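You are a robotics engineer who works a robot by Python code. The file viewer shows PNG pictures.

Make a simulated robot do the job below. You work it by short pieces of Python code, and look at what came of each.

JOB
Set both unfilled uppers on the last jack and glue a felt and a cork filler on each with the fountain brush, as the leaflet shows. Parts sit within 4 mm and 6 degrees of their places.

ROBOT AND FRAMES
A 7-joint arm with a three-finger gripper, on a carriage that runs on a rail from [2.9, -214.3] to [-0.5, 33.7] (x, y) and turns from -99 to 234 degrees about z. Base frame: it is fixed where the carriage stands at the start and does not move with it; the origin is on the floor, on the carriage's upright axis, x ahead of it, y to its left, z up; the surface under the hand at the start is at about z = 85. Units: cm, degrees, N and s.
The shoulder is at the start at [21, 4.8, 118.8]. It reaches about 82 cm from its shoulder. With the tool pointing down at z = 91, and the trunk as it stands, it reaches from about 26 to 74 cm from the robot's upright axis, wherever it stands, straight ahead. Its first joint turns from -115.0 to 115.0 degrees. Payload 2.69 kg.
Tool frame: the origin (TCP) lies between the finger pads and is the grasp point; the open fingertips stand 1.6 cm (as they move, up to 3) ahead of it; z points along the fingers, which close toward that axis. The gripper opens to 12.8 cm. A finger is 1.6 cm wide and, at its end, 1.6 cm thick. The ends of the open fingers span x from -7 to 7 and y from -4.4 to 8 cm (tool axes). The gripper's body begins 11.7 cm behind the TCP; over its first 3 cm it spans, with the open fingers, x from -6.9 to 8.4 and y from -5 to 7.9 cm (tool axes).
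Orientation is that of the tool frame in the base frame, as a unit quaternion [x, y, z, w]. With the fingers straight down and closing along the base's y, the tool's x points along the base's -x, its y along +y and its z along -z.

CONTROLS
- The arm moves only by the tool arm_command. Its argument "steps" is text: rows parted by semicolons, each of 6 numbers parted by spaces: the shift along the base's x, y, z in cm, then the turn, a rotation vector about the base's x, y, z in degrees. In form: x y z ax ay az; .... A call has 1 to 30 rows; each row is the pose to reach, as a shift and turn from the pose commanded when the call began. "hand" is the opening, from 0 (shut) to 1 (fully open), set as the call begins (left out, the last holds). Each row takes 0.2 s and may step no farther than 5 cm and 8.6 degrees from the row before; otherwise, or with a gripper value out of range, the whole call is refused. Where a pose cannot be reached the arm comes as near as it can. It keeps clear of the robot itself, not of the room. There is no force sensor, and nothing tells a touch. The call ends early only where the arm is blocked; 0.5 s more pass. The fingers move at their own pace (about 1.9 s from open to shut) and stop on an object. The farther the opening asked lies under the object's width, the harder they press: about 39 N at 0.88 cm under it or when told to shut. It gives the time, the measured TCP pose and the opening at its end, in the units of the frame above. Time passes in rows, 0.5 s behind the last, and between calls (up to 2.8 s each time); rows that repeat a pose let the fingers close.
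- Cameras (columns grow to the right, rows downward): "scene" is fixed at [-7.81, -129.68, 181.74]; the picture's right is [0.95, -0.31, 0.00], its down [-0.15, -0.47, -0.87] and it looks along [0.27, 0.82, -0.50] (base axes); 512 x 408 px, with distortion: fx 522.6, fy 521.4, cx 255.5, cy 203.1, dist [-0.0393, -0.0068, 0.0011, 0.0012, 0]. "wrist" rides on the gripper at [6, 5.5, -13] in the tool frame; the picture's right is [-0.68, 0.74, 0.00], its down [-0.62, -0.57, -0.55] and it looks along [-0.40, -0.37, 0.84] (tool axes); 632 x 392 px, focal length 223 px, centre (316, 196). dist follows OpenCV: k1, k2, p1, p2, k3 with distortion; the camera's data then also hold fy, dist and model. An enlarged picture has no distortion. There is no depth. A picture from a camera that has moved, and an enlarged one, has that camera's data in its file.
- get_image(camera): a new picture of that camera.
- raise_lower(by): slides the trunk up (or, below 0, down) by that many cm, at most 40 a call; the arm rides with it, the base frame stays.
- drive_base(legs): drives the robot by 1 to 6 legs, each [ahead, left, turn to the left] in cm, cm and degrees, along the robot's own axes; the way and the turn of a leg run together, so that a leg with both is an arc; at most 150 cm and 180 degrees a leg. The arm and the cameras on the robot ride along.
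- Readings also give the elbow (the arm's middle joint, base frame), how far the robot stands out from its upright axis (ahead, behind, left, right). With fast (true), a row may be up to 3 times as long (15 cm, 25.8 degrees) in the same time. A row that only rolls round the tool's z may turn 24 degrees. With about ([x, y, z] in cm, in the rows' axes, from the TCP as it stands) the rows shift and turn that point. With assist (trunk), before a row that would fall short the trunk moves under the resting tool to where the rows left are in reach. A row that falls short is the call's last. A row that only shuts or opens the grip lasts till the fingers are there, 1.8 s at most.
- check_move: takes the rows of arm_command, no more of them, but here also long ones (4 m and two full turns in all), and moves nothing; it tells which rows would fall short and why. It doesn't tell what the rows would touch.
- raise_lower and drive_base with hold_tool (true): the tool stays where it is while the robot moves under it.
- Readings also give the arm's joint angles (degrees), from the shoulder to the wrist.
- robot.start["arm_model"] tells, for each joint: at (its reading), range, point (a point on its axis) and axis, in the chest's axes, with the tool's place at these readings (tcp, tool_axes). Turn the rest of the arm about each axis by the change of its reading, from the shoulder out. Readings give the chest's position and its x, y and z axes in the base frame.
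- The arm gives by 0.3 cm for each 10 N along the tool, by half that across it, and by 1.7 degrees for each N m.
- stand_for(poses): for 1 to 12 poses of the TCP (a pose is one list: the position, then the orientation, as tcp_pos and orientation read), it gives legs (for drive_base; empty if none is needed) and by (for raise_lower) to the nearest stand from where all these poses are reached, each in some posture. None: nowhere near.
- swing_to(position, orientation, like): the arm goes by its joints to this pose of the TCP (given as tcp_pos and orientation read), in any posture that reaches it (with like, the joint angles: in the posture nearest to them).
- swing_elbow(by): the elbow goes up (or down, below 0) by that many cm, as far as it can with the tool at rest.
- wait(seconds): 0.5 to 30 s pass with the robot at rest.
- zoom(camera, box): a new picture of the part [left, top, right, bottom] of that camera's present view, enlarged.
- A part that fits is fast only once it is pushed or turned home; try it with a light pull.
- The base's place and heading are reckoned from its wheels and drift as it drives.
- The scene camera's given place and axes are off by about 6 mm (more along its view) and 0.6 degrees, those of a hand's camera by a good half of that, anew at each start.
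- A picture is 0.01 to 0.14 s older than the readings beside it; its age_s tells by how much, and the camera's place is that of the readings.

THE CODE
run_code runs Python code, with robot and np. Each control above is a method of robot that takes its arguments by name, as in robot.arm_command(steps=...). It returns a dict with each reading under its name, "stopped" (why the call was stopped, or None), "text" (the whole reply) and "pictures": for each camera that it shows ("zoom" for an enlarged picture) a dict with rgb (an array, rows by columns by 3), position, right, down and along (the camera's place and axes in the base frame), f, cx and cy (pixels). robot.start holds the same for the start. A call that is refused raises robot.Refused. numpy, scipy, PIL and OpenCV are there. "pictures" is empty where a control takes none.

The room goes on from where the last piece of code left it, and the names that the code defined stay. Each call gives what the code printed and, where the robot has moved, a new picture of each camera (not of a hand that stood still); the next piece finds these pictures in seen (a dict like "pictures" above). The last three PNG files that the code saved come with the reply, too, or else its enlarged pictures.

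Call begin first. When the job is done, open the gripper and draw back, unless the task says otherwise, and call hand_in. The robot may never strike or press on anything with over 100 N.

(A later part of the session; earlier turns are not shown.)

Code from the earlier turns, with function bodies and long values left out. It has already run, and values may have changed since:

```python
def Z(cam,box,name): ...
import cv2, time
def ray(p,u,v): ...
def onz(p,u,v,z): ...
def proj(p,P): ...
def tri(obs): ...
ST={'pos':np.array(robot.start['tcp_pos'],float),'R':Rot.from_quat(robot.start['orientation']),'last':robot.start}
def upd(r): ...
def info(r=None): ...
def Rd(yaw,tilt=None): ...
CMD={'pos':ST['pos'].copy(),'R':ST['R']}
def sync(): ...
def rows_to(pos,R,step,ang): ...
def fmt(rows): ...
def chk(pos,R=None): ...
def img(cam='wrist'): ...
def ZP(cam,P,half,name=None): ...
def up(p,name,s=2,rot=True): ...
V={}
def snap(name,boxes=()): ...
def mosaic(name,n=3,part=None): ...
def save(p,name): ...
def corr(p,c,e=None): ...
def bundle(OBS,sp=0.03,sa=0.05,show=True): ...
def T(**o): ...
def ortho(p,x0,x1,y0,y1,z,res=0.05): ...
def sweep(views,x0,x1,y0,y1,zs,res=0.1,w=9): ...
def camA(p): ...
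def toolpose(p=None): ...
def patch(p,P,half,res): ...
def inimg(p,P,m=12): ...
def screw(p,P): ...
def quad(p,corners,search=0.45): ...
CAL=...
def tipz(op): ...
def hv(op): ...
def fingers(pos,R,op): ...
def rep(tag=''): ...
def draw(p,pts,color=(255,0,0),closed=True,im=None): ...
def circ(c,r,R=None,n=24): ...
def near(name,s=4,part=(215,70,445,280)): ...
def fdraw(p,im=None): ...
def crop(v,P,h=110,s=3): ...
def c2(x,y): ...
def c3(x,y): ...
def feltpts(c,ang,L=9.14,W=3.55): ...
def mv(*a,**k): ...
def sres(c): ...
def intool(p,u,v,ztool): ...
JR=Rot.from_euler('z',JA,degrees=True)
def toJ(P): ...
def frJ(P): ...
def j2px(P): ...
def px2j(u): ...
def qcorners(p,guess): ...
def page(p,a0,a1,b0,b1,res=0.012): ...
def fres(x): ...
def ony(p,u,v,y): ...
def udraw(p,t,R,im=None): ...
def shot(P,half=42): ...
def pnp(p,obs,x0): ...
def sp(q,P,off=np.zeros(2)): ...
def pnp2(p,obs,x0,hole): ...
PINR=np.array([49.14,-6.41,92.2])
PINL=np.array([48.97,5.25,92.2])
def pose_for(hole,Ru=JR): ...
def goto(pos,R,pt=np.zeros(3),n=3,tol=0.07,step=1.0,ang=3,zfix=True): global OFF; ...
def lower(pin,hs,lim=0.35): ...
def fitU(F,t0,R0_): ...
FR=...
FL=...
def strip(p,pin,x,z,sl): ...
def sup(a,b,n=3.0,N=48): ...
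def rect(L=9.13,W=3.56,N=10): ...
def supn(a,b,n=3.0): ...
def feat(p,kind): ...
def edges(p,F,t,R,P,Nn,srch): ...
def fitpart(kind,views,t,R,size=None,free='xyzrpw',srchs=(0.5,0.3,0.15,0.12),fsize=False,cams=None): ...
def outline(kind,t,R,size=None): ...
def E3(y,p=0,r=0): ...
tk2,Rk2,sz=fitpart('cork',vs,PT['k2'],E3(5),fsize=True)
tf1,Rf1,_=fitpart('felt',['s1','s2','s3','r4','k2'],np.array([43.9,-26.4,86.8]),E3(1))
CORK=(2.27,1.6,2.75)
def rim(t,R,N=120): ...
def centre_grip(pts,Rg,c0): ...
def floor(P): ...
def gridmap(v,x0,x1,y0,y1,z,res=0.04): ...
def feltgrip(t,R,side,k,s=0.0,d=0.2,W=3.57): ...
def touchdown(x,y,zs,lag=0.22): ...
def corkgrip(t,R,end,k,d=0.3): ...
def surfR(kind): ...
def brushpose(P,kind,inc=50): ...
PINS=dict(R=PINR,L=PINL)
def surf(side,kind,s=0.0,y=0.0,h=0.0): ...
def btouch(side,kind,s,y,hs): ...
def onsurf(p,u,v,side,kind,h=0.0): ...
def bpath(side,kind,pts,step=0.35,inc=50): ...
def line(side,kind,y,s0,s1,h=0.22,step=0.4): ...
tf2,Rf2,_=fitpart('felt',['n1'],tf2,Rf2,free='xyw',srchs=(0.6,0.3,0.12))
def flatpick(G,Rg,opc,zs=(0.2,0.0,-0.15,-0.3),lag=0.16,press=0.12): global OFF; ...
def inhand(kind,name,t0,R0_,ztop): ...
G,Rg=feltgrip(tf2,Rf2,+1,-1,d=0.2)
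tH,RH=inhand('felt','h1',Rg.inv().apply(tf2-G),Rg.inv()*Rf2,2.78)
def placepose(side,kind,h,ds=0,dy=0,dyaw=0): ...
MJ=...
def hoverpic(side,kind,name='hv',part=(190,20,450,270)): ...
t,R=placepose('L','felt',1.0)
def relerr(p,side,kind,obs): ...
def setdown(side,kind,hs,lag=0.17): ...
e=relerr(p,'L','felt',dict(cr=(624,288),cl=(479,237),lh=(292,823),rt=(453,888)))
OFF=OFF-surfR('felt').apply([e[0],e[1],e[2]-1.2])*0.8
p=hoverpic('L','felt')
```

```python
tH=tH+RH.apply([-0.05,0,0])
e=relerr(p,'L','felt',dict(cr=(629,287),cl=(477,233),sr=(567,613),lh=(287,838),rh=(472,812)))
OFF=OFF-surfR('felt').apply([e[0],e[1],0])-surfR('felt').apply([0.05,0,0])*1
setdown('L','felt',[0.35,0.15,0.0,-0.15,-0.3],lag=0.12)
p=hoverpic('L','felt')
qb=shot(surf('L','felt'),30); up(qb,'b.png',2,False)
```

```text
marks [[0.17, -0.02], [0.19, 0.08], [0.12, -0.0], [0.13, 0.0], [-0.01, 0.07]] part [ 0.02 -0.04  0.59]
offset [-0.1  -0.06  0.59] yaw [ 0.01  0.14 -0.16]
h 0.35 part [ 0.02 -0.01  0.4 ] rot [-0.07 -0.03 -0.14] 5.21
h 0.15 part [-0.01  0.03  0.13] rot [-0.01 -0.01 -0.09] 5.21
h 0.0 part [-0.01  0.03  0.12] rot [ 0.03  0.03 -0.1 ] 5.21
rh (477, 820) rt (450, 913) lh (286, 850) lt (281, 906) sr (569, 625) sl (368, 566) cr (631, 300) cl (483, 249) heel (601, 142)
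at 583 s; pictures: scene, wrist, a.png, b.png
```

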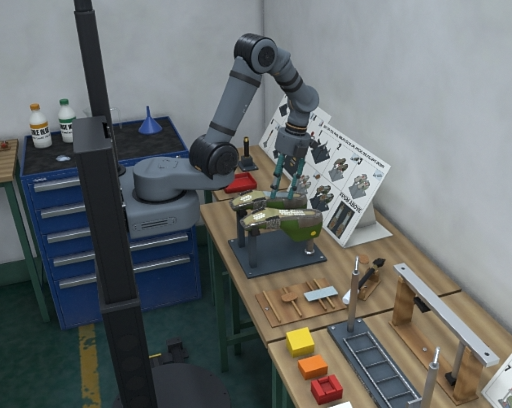

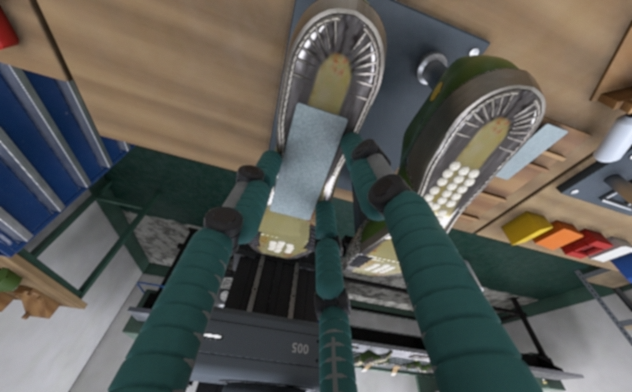

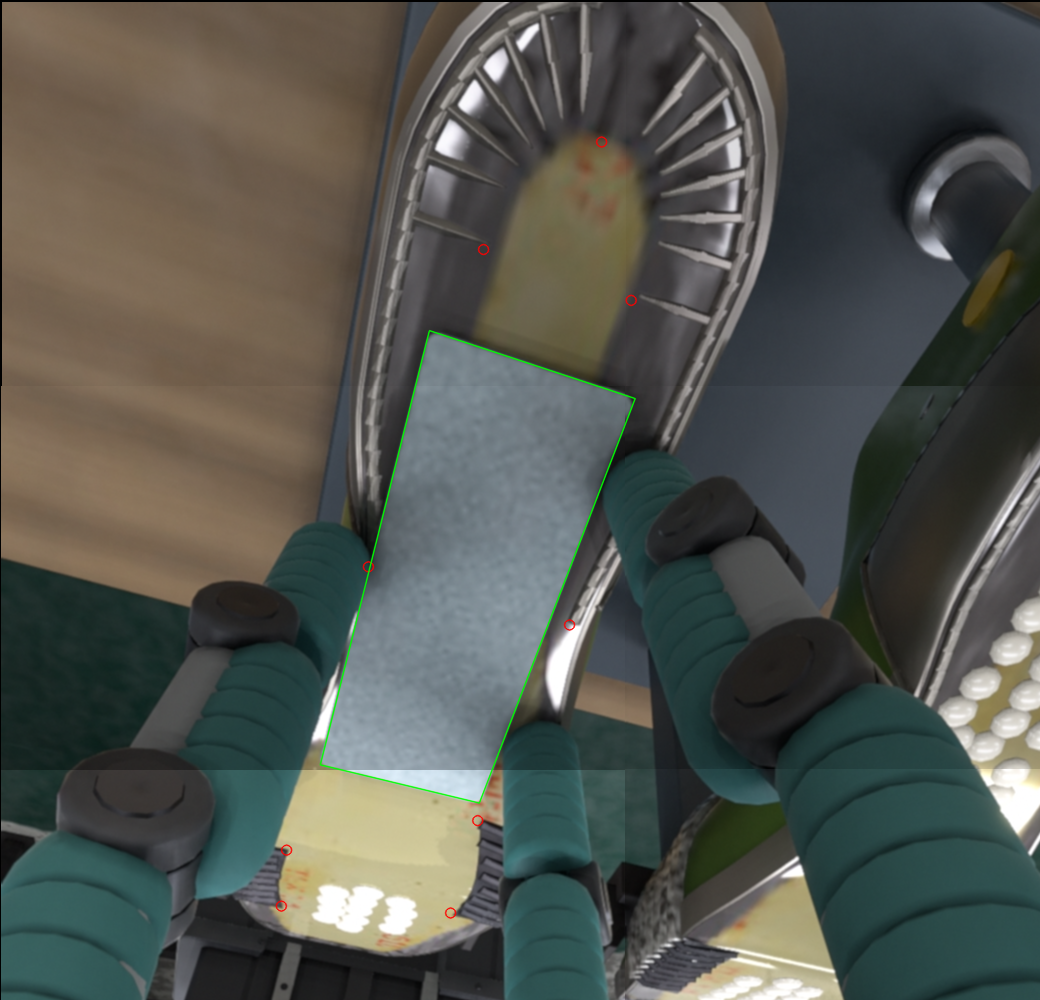

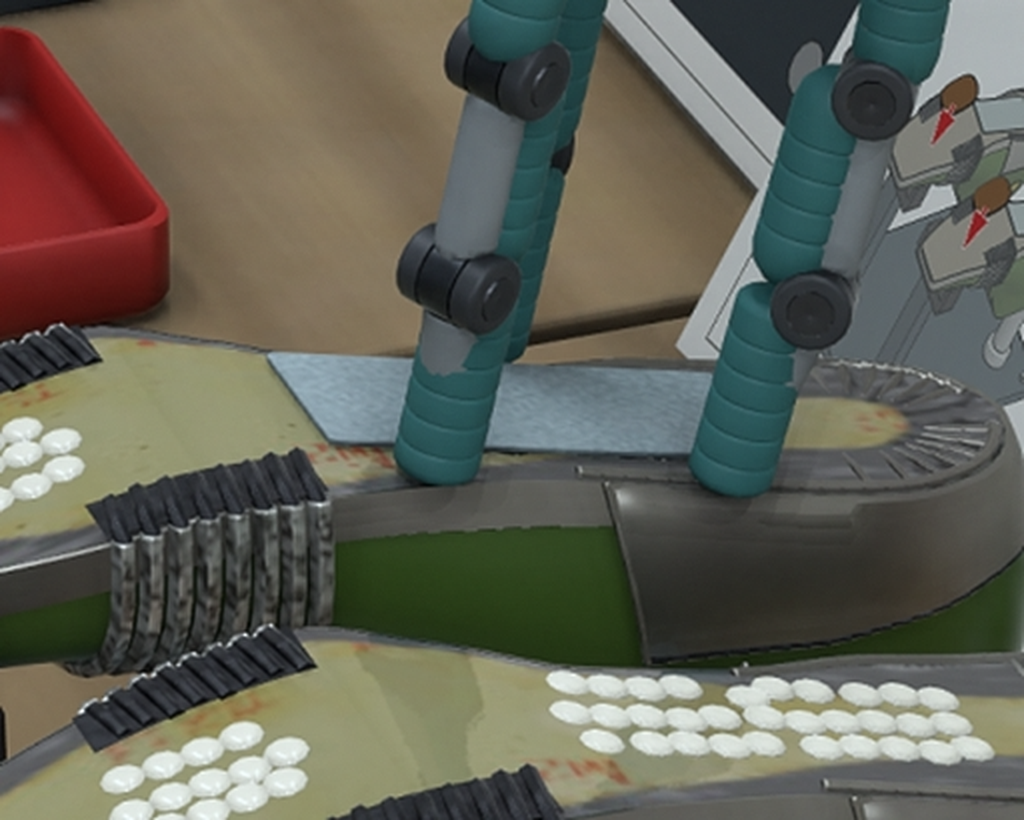

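```python
e=relerr(p,'L','felt',dict(cr=(639,296),cl=(486,243),sr=(572,623),lh=(288,849),rh=(477,821)))
OFF=OFF-surfR('felt').apply([e[0],e[1],0])
setdown('L','felt',[0.3,0.05,-0.1,-0.25],lag=0.2)
def release(side,kind,op,h=0.03):
    t,R=placepose(side,kind,h); mv(t+OFF,R,quiet=True)
    mv(hand=hv(op+0.55),hold=1,quiet=True); mv(hand=hv(op+1.2),hold=1,quiet=True)
    t,R=placepose(side,kind,3.0); mv(t+OFF,R,step=0.8,quiet=True)
def check(side,kind,name='ck',part=(190,20,450,270)):
    p=near(name,4,part); th=0.2 if kind=='felt' else 0.3
    t,R,_=fitpart(kind,[name],surf(side,kind,0,0,th),surfR(kind),free='xyw',srchs=(0.5,0.25,0.12))
    print('offset from place',surfR(kind).inv().apply(t-surf(side,kind)),(surfR(kind).inv()*R).as_rotvec(degrees=True))
    im=draw(p,outline(kind,surf(side,kind,0,0,th),surfR(kind)),(0,255,0))
    for n,m in MJ.items():
        u,v=proj(corr(p,CAL),PINS[side]+JR.apply(m)); cv2.circle(im,(int(u*16),int(v*16)),5*16,(255,0,0),1,cv2.LINE_AA,4)
    save(im,'a.png'); return p
release('L','felt',5.21,0.05); p=check('L','felt')
```

```text
marks [[0.09, -0.11], [0.09, -0.02], [0.05, -0.04], [0.03, -0.04], [-0.03, -0.0]] part [-0.01  0.03  0.32]
offset [-0.06  0.07  0.32] yaw [ 0.05  0.03 -0.09]
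h 0.3 part [-0.    0.03  0.13] rot [ 0.02  0.05 -0.05] 5.21
h 0.05 part [-0.    0.02  0.13] rot [ 0.05  0.05 -0.02] 5.21
h -0.1 part [-0.    0.01  0.13] rot [ 0.1   0.05 -0.04] 5.21
felt t [ 42.74   5.25 102.4 ] ypr [ 1.06 13.5   0.07] size [9.13 3.56] med px 0.86 n 27
offset from place [-0.04  0.12  0.2 ] [ 0.  -0.   0.3]
at 588 s; pictures: scene, wrist, a.png
```

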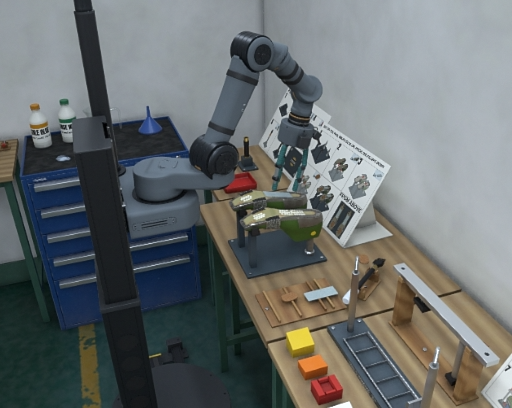

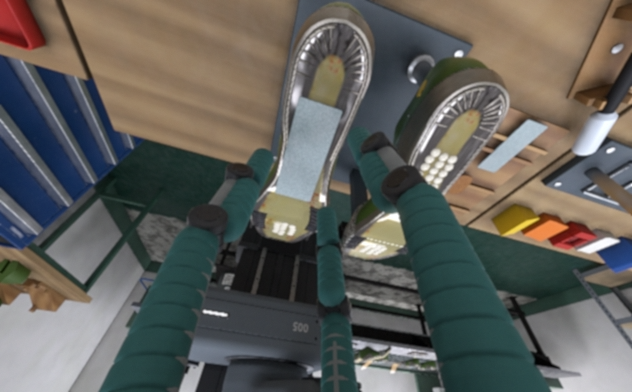

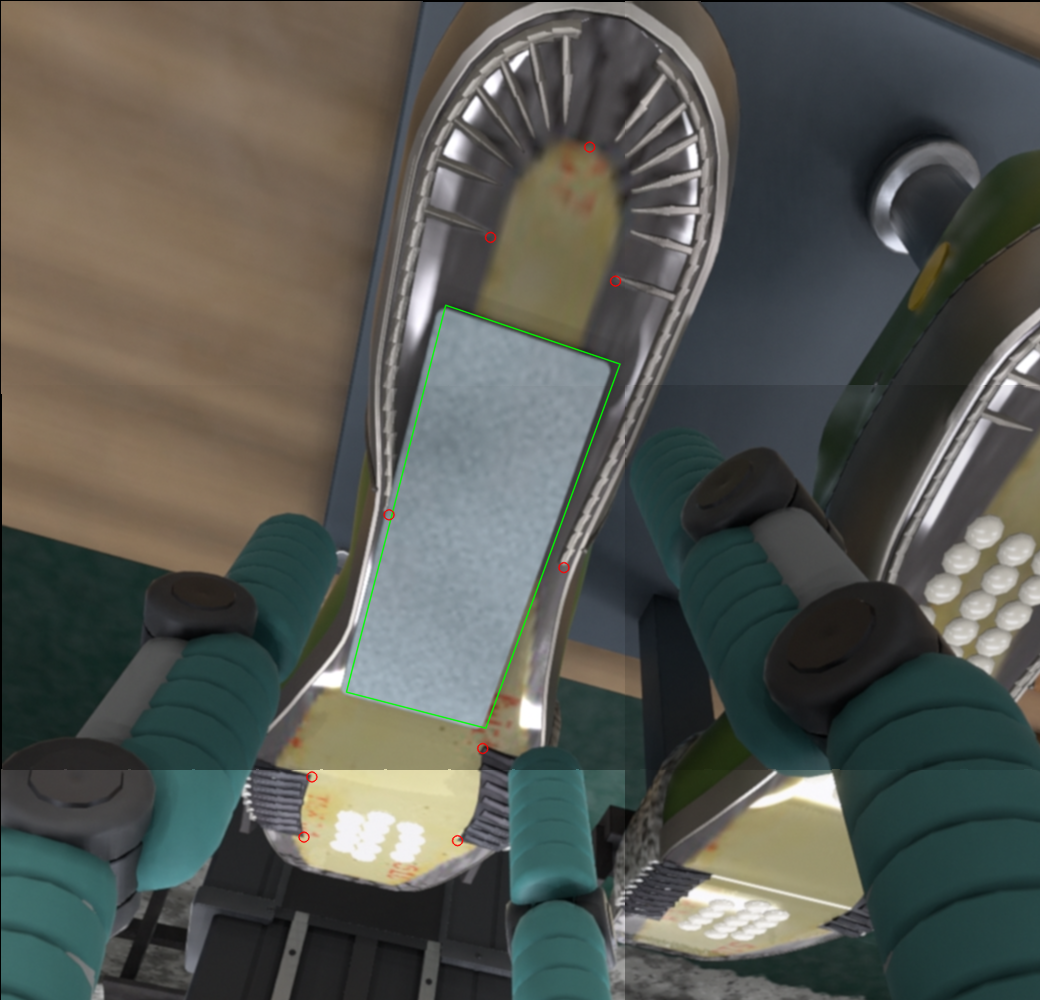

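```python
def press(side,kind,ss,Rt=None,depth=0.65,hold=10):
    Rt=CMD['R'] if Rt is None else Rt; top=0.3 if kind=='felt' else 0.35; tz=np.array([0,0,tipz(0.23)])
    def P(s,h): return surf(side,kind,s,0,top+h)-Rt.apply(tz)
    global OFF
    mv(hand=0.0,hold=1,quiet=True); goto(P(ss[0],1.0),Rt,tz,n=1,tol=0.1)
    for s in ss:
        mv(P(s,0.7)+OFF,Rt,step=1.2,quiet=True); mv(P(s,-depth)+OFF,Rt,step=0.25,hold=hold,quiet=True)
        t,R=toolpose(); e=surfR(kind).inv().apply(t+R.apply(tz)-surf(side,kind)); print('press s',s,'tips at',e,'give %.2f'%(e[2]-top+depth),'open',ST['last']['opening'])
        mv(P(s,0.7)+OFF,Rt,step=0.4,quiet=True)
    mv(P(0,3.5)+OFF,Rt,step=1.5,quiet=True)
press('L','felt',[0,2.6,-2.6])
r=mv(hand=hv(8),hold=1,quiet=True); p=check('L','felt')
qb=shot(surf('L','felt'),30); up(qb,'b.png',2,False); info()
```

```text
at [ 43.     5.07 103.5 ] want [ 43.03   5.14 103.46] rot [ 0.14  0.09 -0.05] OFF [ 0.   -0.2   0.03] J [21.7, -41.7, 22.1, 118.2, -10.8, 61.6, 118.5]
press s 0 tips at [-0.01  0.05  0.08] give 0.43 open 0.23
press s 2.6 tips at [ 2.59 -0.06  0.16] give 0.51 open 0.23
press s -2.6 tips at [-2.53 -0.04  0.31] give 0.66 open 0.23
felt t [ 42.69   5.17 102.41] ypr [ 1.13 13.5   0.09] size [9.13 3.56] med px 0.89 n 26
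offset from place [-0.09  0.03  0.2 ] [0.   0.   0.37]
t 609.9 pos [44.35, 5.09, 108.44] q [0.856, 0.503, -0.103, -0.06] open 8.05 J [21.7, -41.3, 19.7, 114.6, -13.6, 68.9, 116.6] elb [32.96, -1.3, 149.36] stopped None
at 610 s; pictures: scene, wrist, a.png, b.png
```

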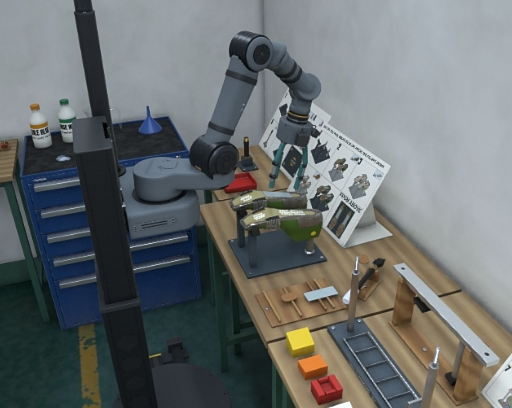

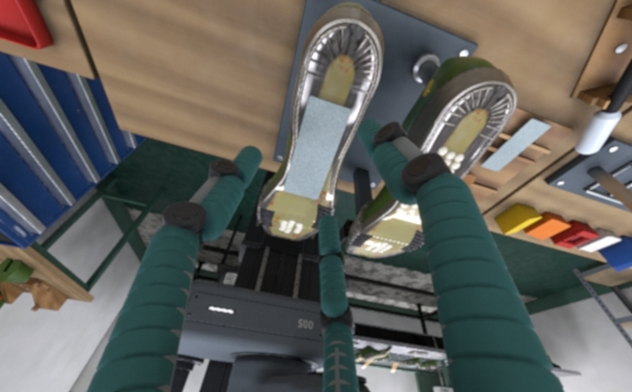

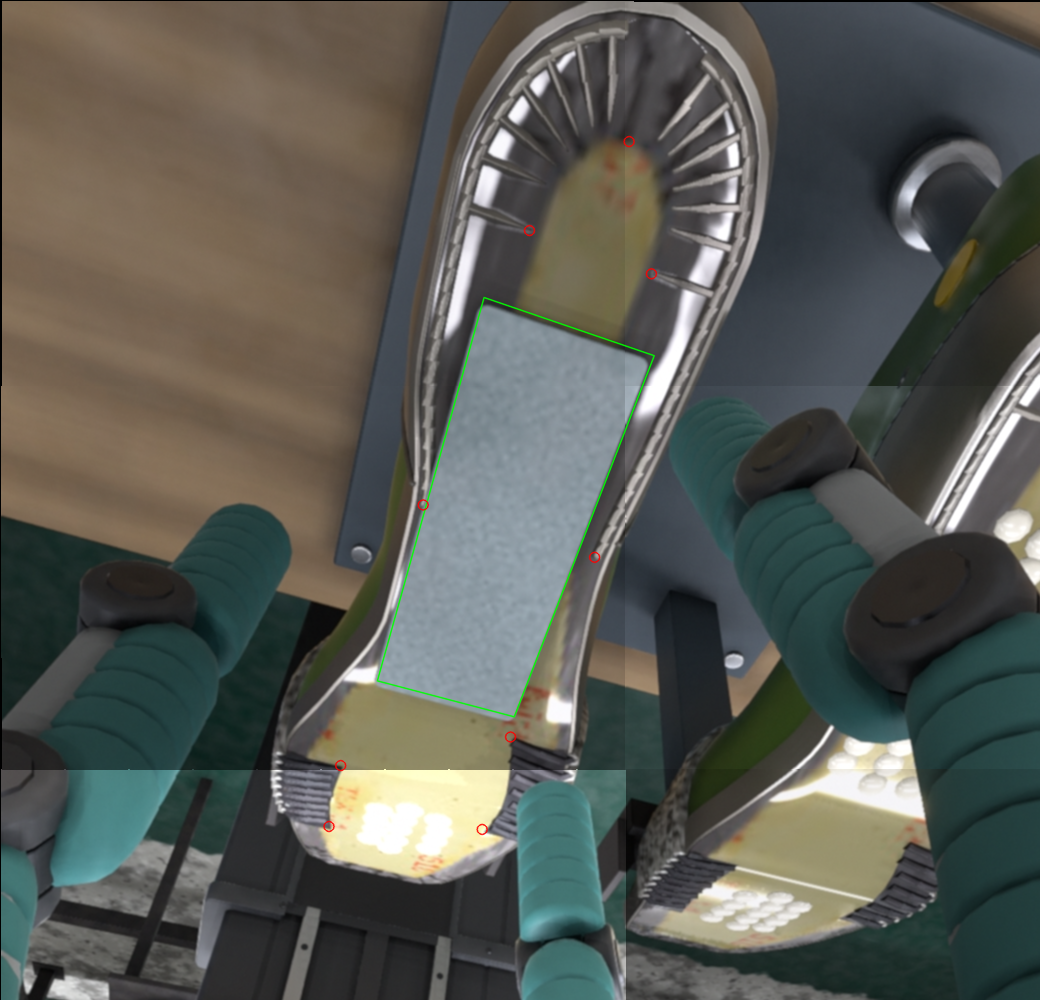

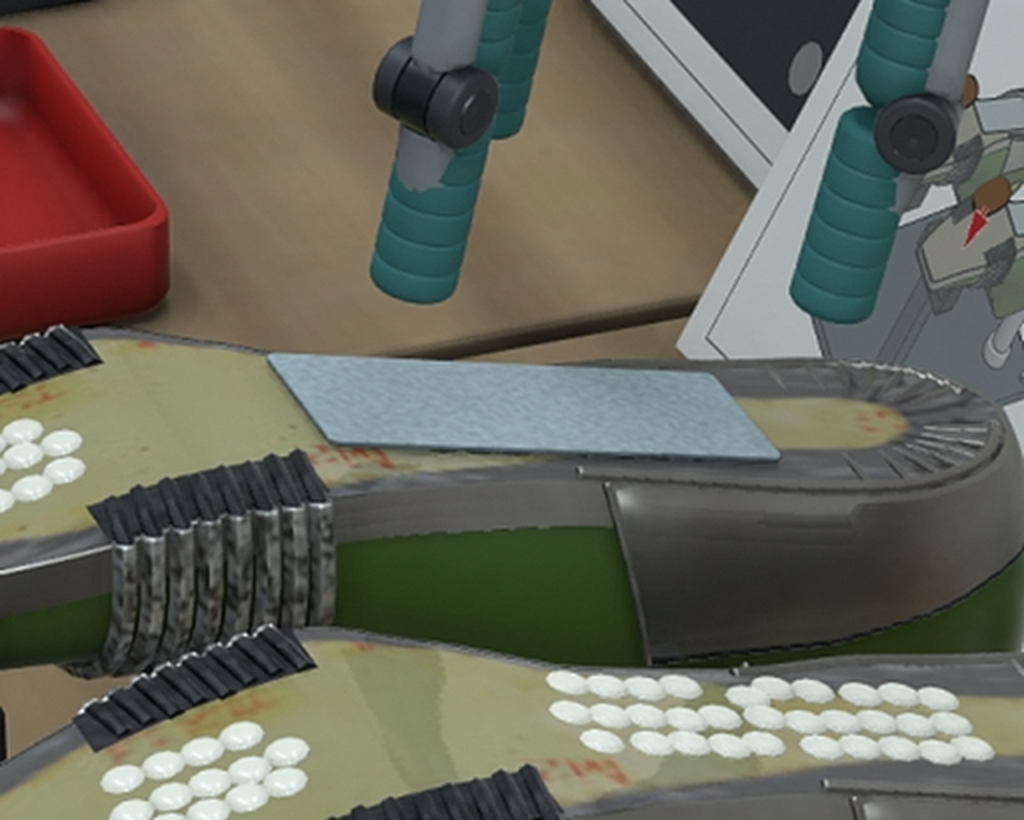

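```python
print(tf1,Rf1.as_euler('ZYX',degrees=True),tk2,PINS,JR.as_euler('ZYX',degrees=True),MJ,CORK)
```

```text
[ 44.   -26.31  86.8 ] [ 1.57 -1.31 -2.27] [ 35.14 -24.71  86.89] {'R': array([49.14, -6.41, 92.2 ]), 'L': array([48.97,  5.25, 92.2 ])} [0.75 0.   0.  ] {'rh': array([-11.33,  -1.93,  11.33]), 'rt': array([-15.61,  -2.38,  11.27]), 'lh': array([-13.81,   2.07,  11.61]), 'lt': array([-17.93,   1.92,  10.81]), 'sr': array([-6.1 , -2.22, 10.11]), 'sl': array([-6.13,  1.81, 10.01]), 'cr': array([-0.45, -1.19,  8.73]), 'cl': array([-0.46,  1.27,  8.74]), 'heel': array([1.39, 0.03, 8.43])} (2.27, 1.6, 2.75)
at 610 s; pictures: none, as the robot has not moved
```

```python
OFF=np.zeros(3)
Rf1=E3(1.4)
G,Rg=feltgrip(tf1,Rf1,+1,-1,s=-0.15); print(G,Rg.as_euler('ZYX',degrees=True))
mv([44.3,5,110.5],quiet=True,hand=hv(6.6))
chk([G[0],G[1],110.5],Rg)
mv([G[0],G[1],110.5],Rg,quiet=True)
chk(G+[0,0,4],Rg)
mv(G+[0,0,5],Rg,quiet=True,step=2.5); info()
p=near('f1a',4,(190,40,450,280))
t1,R1,_=fitpart('felt',['f1a'],tf1,Rf1,free='xyw')
im=draw(p,outline('felt',t1,R1),im=fdraw(p))
for f in fingers(G,Rg,6.6): im=draw(p,circ(f,0.8,Rg),(0,255,0),im=im)
save(im,'a.png')
```

```text
[ 43.87 -27.18  89.58] [ 61.4   0.  180. ]
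every row is in reach
every row is in reach
t 615.3 pos [43.92, -26.99, 94.35] q [0.861, 0.509, 0.0, -0.001] open 6.6 J [54.8, -28.5, 40.4, 120.5, -5.6, 22.2, 86.9] elb [34.18, -22.19, 143.09] stopped None
felt t [ 43.97 -26.33  86.8 ] ypr [1.12 0.   0.  ] size [9.13 3.56] med px 0.92 n 30
at 615 s; pictures: scene, wrist, a.png
```

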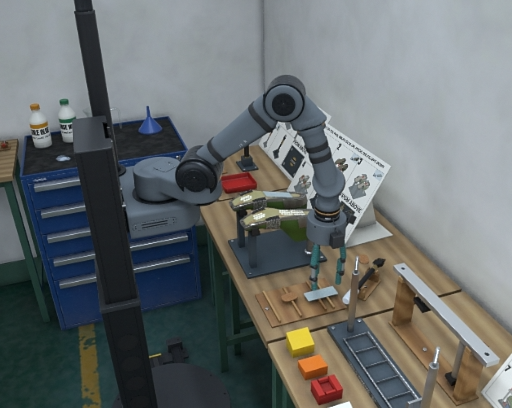

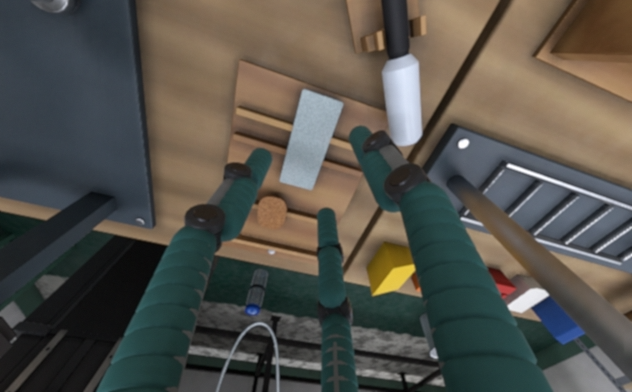

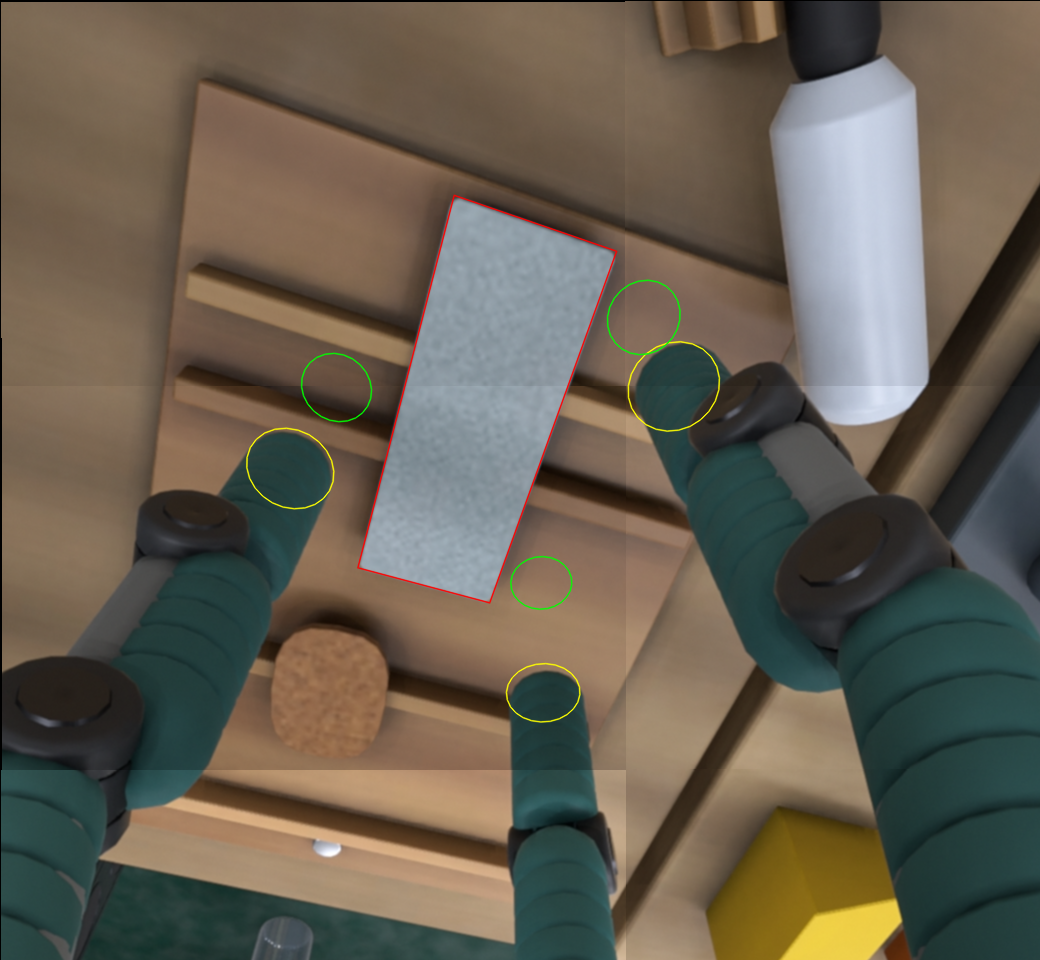

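```python
G,Rg=feltgrip(t1,R1,+1,-1,s=-0.12)
OFF=np.zeros(3); goto(G+[0,0,1.3],Rg,step=1.5,n=2,tol=0.08)
p=near('f1b',5,(235,70,400,255))
t2,R2,_=fitpart('felt',['f1b'],t1,R1,free='xyw')
t3,R3,_=fitpart('felt',['f1a','f1b'],t1,R1,free='xyzw')
t4,R4,_=fitpart('felt',['f1a','f1b'],t1,R1,free='xyzrpw')
im=draw(p,outline('felt',t2,R2),im=fdraw(p))
for f in fingers(G,Rg,6.6): im=draw(p,circ(f,0.8,Rg),(0,255,0),im=im)
save(im,'a.png')
```

```text
at [ 43.8  -27.29  90.92] want [ 43.87 -27.2   90.88] rot [ 0.02 -0.13  0.16] OFF [-0.02 -0.24  0.2 ] J [54.8, -28.1, 46.8, 119.6, -3.9, 15.7, 88.0]
felt t [ 43.99 -26.31  86.8 ] ypr [1.19 0.   0.  ] size [9.13 3.56] med px 1.39 n 30
felt t [ 44.02 -26.3   86.91] ypr [1.16 0.   0.  ] size [9.13 3.56] med px 0.64 n 60
felt t [ 44.03 -26.3   86.98] ypr [ 1.25 -0.67 -0.35] size [9.13 3.56] med px 0.49 n 60
at 617 s; pictures: scene, wrist, a.png
```

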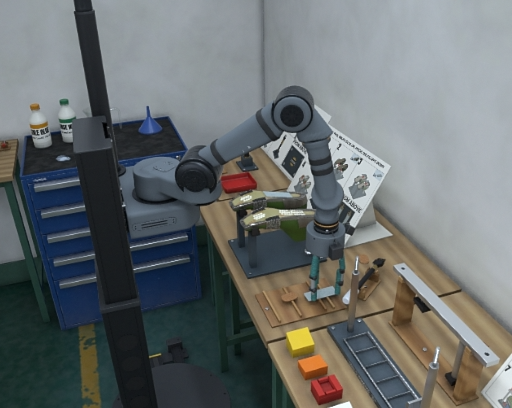

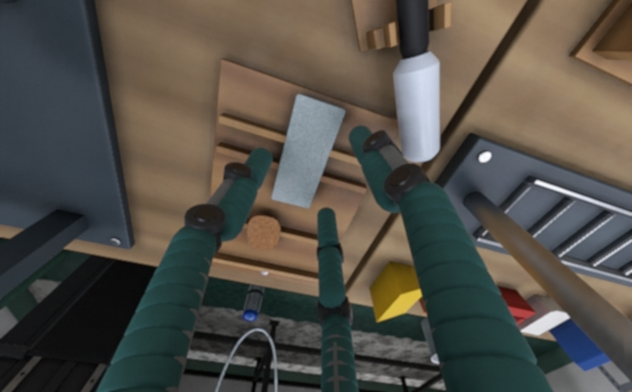

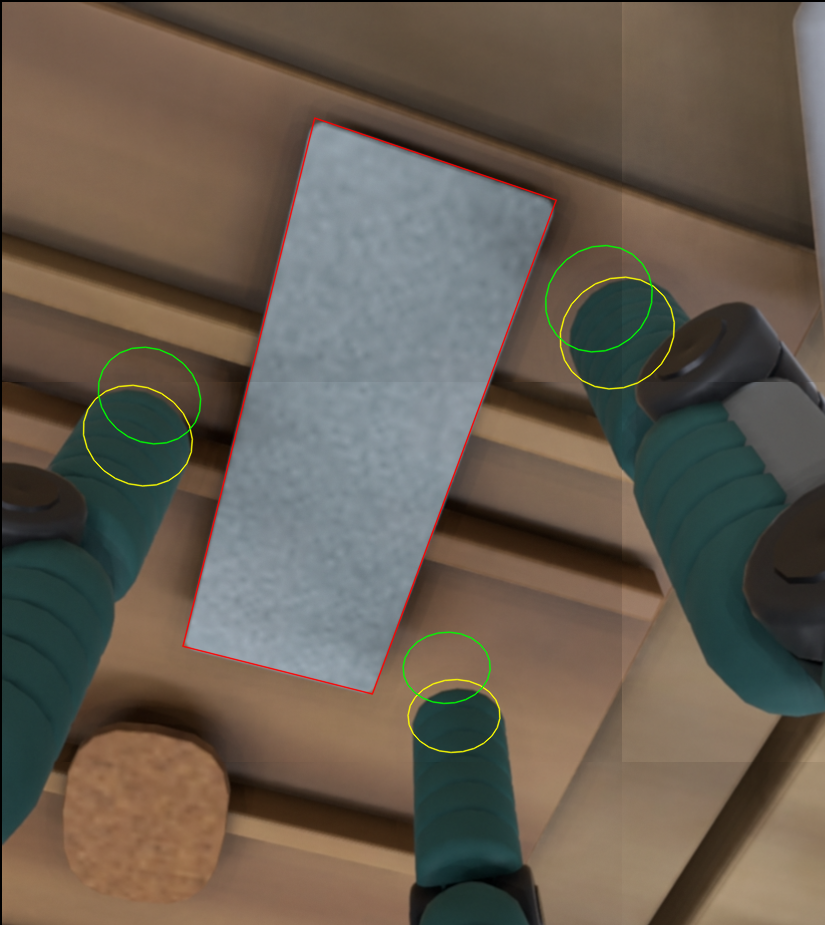

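```python
tf=np.array([44.01,-26.3,86.88]); Rf=E3(1.17)
G,Rg=feltgrip(tf,Rf,+1,-1,s=-0.12,d=0.24)
goto(G+[0,0,0.5],Rg,step=0.5,n=1,tol=0.08)
goto(G,Rg,step=0.25,n=1,tol=0.06)
p=near('f1c',5,(235,70,400,255))
t2,R2,_=fitpart('felt',['f1c'],tf,Rf,free='xyw')
save(draw(p,outline('felt',t2,R2),im=fdraw(p)),'a.png'); rep()
```

```text
at [ 44.   -27.28  90.21] want [ 43.91 -27.16  90.12] rot [-0.   -0.06  0.04] OFF [ 0.04 -0.13  0.13] J [56.4, -30.6, 48.1, 118.6, -3.8, 15.4, 89.0]
at [ 43.83 -27.09  89.59] want [ 43.91 -27.16  89.62] rot [ 0.04 -0.03  0.02] OFF [ 0.09 -0.18  0.16] J [56.4, -30.6, 49.1, 118.5, -3.6, 14.4, 89.3]
felt t [ 43.98 -26.21  86.88] ypr [1.14 0.   0.  ] size [9.13 3.56] med px 0.99 n 30
 cmd [ 44.   -27.35  89.77] is [ 43.83 -27.09  89.59] err [-0.17  0.26 -0.18] rot [ 0.04 -0.03  0.02] open 6.6
at 620 s; pictures: scene, wrist, a.png
```

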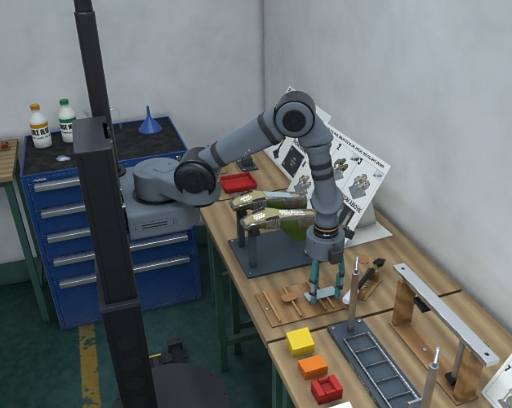

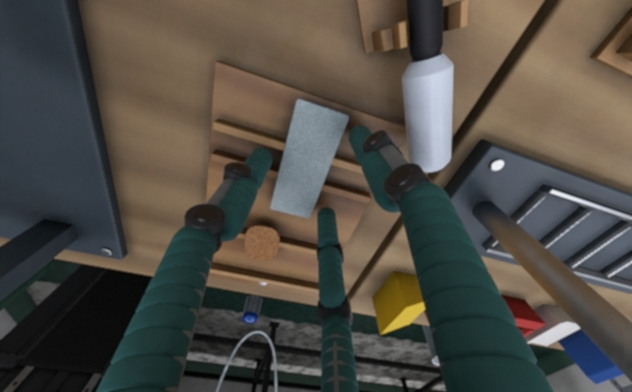

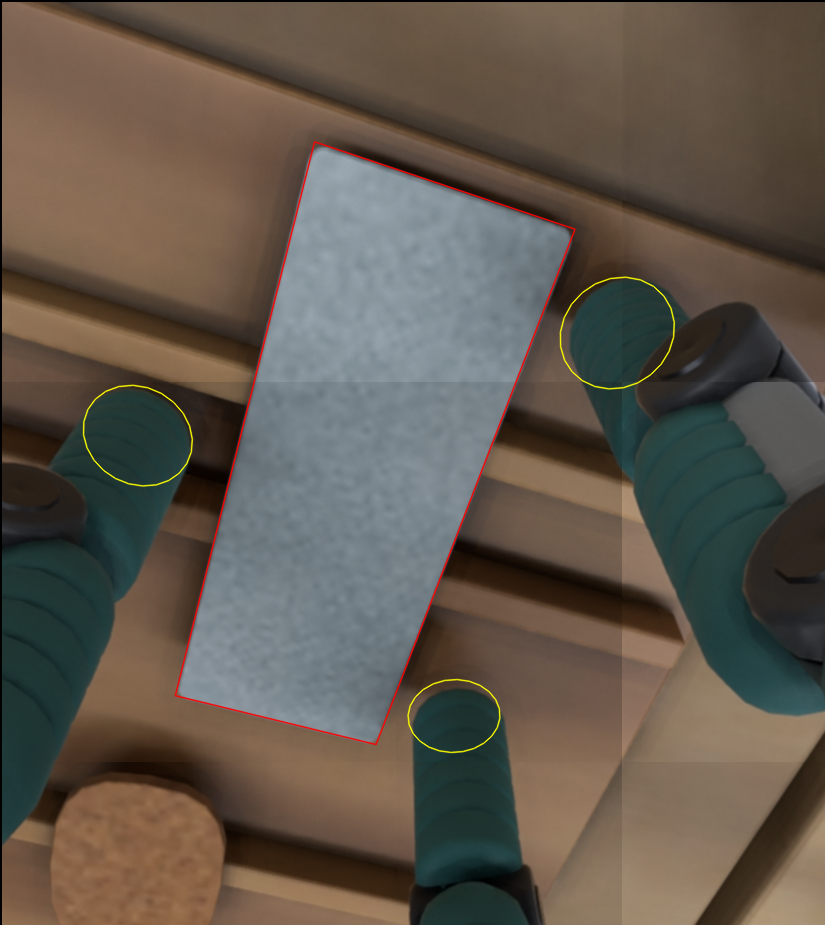

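```python
mv(hand=hv(4.8),hold=2,quiet=True); rep()
mv(CMD['pos']+[0,0,1.6],step=0.4,quiet=True); rep()
tH,RH=inhand('felt','f1h',Rg.inv().apply(tf-G),Rg.inv()*Rf,2.75)
p=V['f1h']
tz_,Rz_,_=fitpart('felt',['f1h'],p['t']+p['Rt'].apply(tH),p['Rt']*RH,free='xyzrpw',srchs=(0.2,0.1))
print(p['Rt'].inv().apply(tz_-p['t']))
```

```text
cmd [ 44.   -27.35  89.77] is [ 43.97 -27.26  89.61] err [-0.03  0.09 -0.17] rot [-0.07 -0.05  0.06] open 5.18
 cmd [ 44.   -27.35  91.37] is [ 43.88 -27.11  91.36] err [-0.13  0.24 -0.01] rot [-0.03 -0.13  0.2 ] open 5.18
felt t [ 43.93 -26.29  88.61] ypr [ 1.03 -0.12 -0.03] size [9.13 3.56] med px 1.37 n 30
in tool [ 0.74 -0.35  2.75] vs [ 0.81 -0.33  2.75] turn [ 0.    0.   -0.34]
felt t [ 43.97 -26.28  88.76] ypr [ 0.98 -0.53  0.82] size [9.13 3.56] med px 0.51 n 29
[ 0.77 -0.32  2.61]
at 622 s; pictures: scene, wrist, a.png
```

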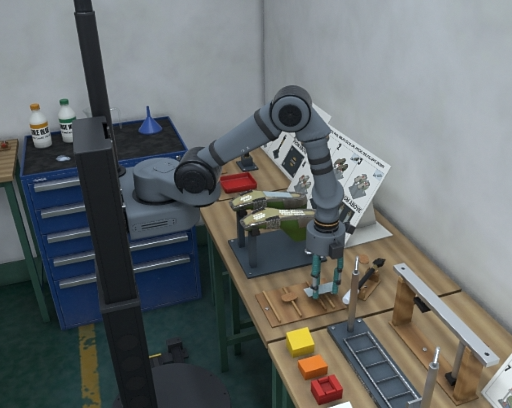

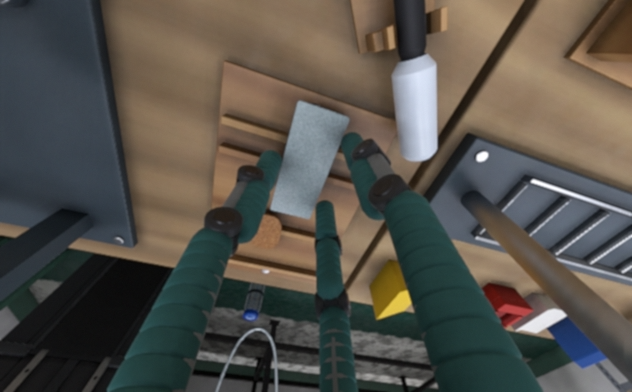

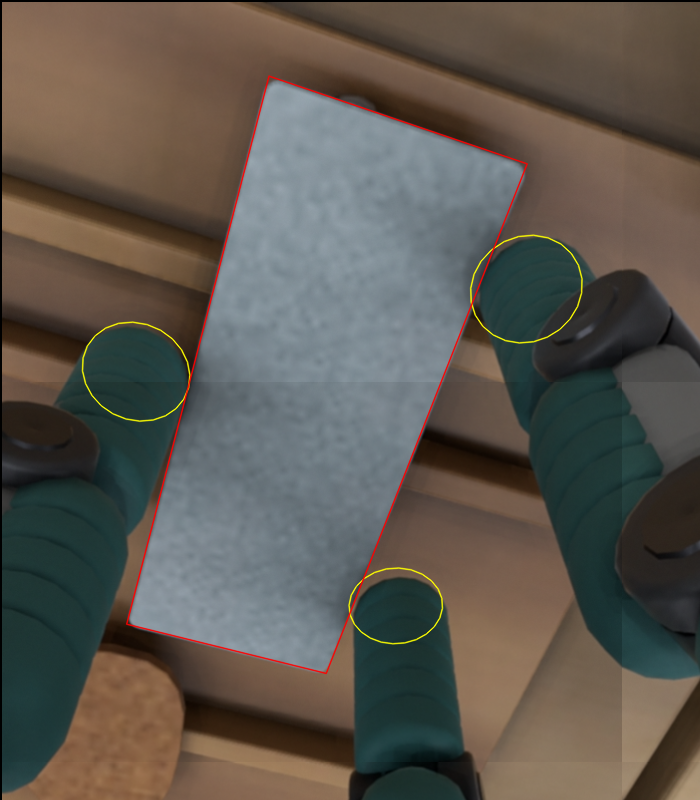

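```python
t_,R_,_=fitpart('felt',['f1h'],p['t']+p['Rt'].apply([0.755,-0.335,2.68]),p['Rt']*RH,free='xyw',srchs=(0.2,0.1))
tH,RH=p['Rt'].inv().apply(t_-p['t']),p['Rt'].inv()*R_; print(tH)
mv([44,-27.3,100],step=1.5,quiet=True)
mv([44,-26,111],step=2.0,quiet=True)
t,R=placepose('R','felt',6); print(t,R.as_euler('ZYX',degrees=True))
chk([t[0],t[1],111.5],R)
mv([t[0],t[1],111.5],R,step=2.0,ang=3,quiet=True); info()
OFF=np.zeros(3)
t,R=placepose('R','felt',1.0); goto(t,R,tH,step=1.2)
p=hoverpic('R','felt')
```

```text
felt t [ 43.95 -26.28  88.68] ypr [ 0.98 -0.12 -0.03] size [9.13 3.56] med px 0.70 n 29
[ 0.75 -0.34  2.68]
[ 44.91  -7.32 110.85] [  61.82    6.62 -168.21]
every row is in reach
t 628.1 pos [44.97, -7.32, 111.44] q [0.855, 0.505, -0.1, -0.057] open 5.18 J [32.4, -34.5, 16.6, 111.0, -21.5, 77.5, 98.9] elb [30.78, -8.28, 149.89] stopped None
at [ 43.22  -6.53 103.34] want [ 43.18  -6.52 103.37] rot [-0.1  -0.17 -0.03] OFF [ 0.05 -0.23  0.22] J [33.3, -35.6, 21.2, 119.5, -16.2, 61.6, 104.2]
rh (477, 795) rt (449, 889) lh (290, 824) lt (283, 883) sr (568, 602) sl (373, 543) cr (629, 285) cl (488, 235) heel (602, 132)
at 631 s; pictures: scene, wrist, a.png
```

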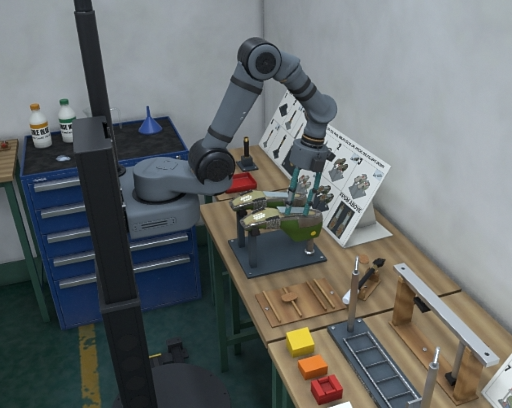

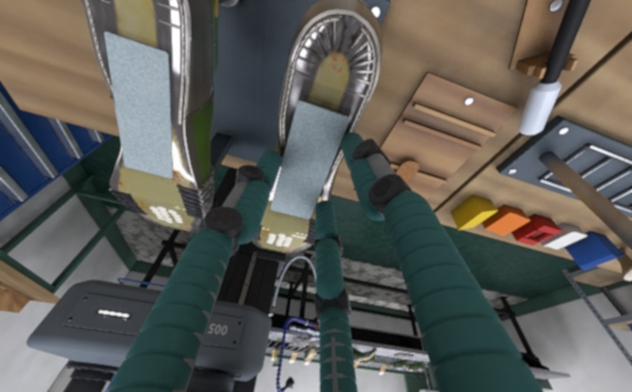

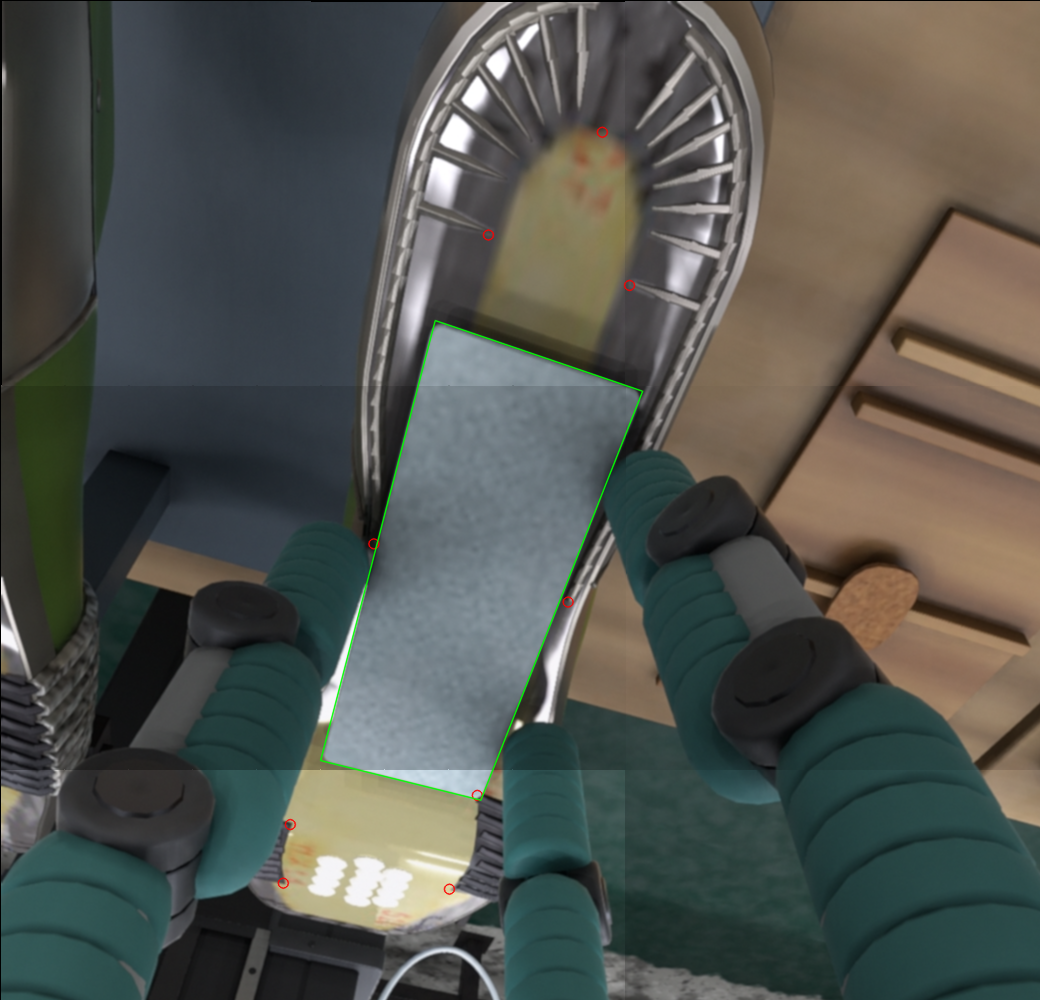

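```python
e=relerr(p,'R','felt',{'cr':(631,285),'cl':(489,235)})
OFF=OFF-surfR('felt').apply([e[0],e[1],0])*0.7
h=setdown('R','felt',[0.6,0.35,0.2,0.08,-0.05,-0.15],lag=0.17); print(h)
p=hoverpic('R','felt')
```

```text
marks [[0.01, -0.03], [-0.0, -0.02]] part [ 0.04 -0.01  1.18]
offset [0.04 0.01 1.18] yaw [-0.09 -0.17 -0.05]
h 0.6 part [ 0.04 -0.02  0.76] rot [-0.07 -0.13 -0.12] 5.18
h 0.35 part [0.04 0.04 0.4 ] rot [-0.02 -0.19  0.01] 5.18
h 0.2 part [-0.03 -0.04  0.31] rot [ 0.02 -0.2  -0.05] 5.18
h 0.08 part [-0.02 -0.04  0.27] rot [ 0.01 -0.3  -0.08] 5.18
0.27370663241856497
rh (476, 813) rt (447, 907) lh (283, 842) lt (277, 900) sr (569, 615) sl (368, 555) cr (634, 287) cl (486, 235) heel (606, 127)
at 633 s; pictures: scene, wrist, a.png
```

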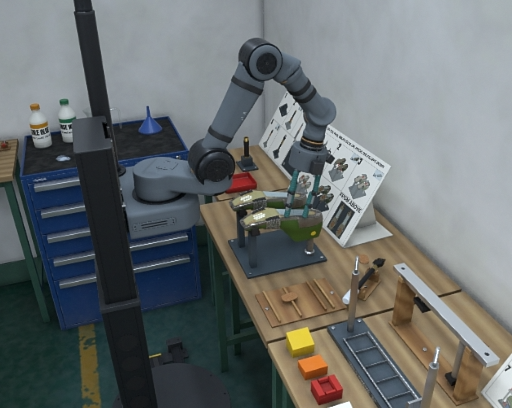

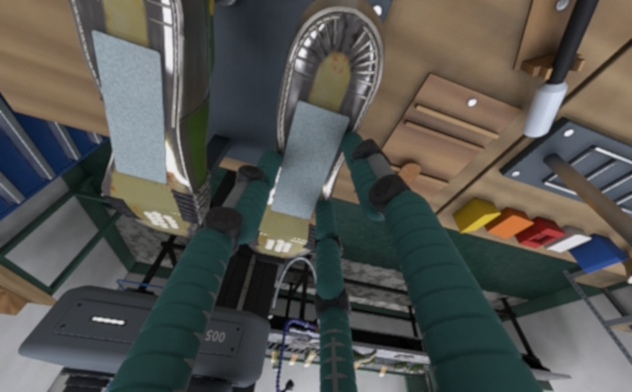

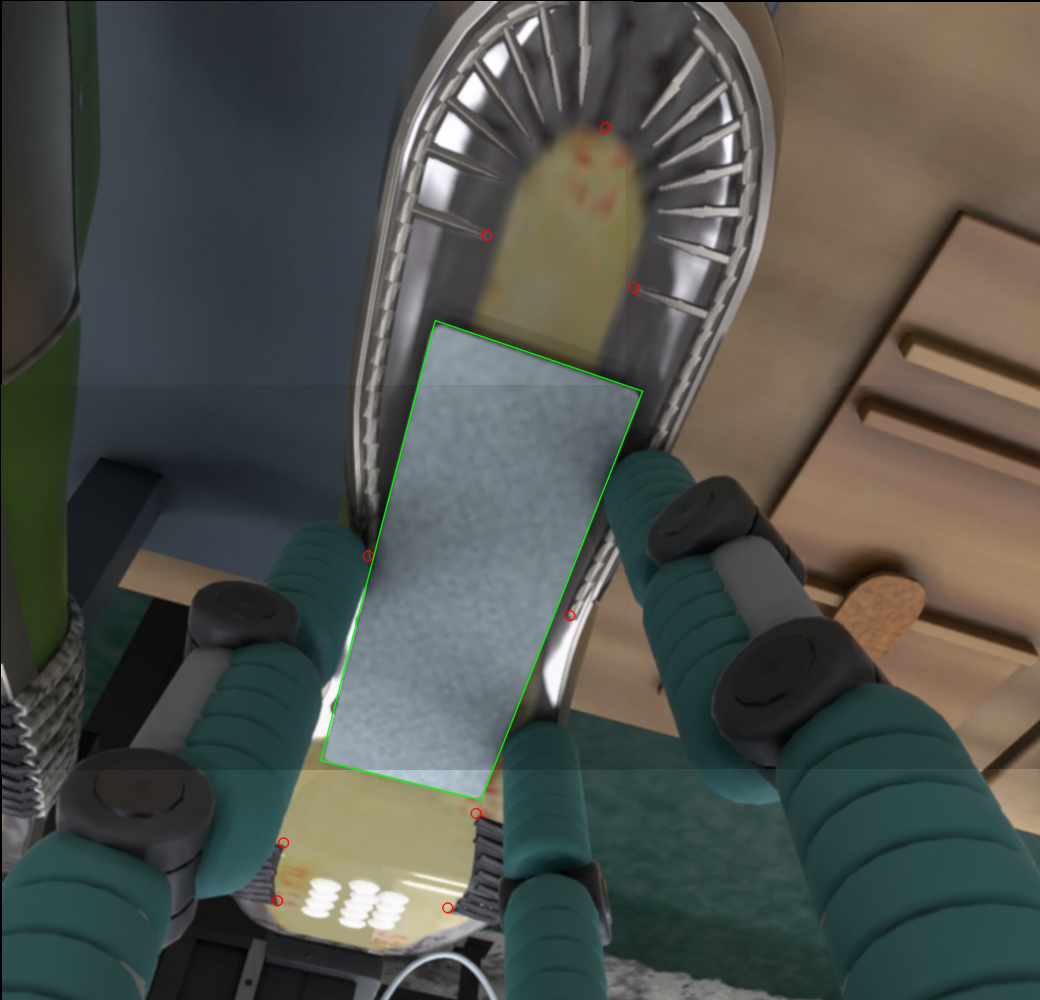

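```python
h=setdown('R','felt',[-0.06],lag=0.17); print(h)
if h is not None:
    release('R','felt',5.18,0.08)
    p=check('R','felt')
```

```text
h -0.06 part [-0.02 -0.04  0.27] rot [ 0.02 -0.33 -0.08] 5.18
0.2669196058901727
felt t [ 42.9   -6.68 102.41] ypr [ 0.93 13.5   0.04] size [9.13 3.56] med px 0.92 n 24
offset from place [-0.06 -0.16  0.2 ] [-0.   -0.    0.18]
at 636 s; pictures: scene, wrist, a.png
```

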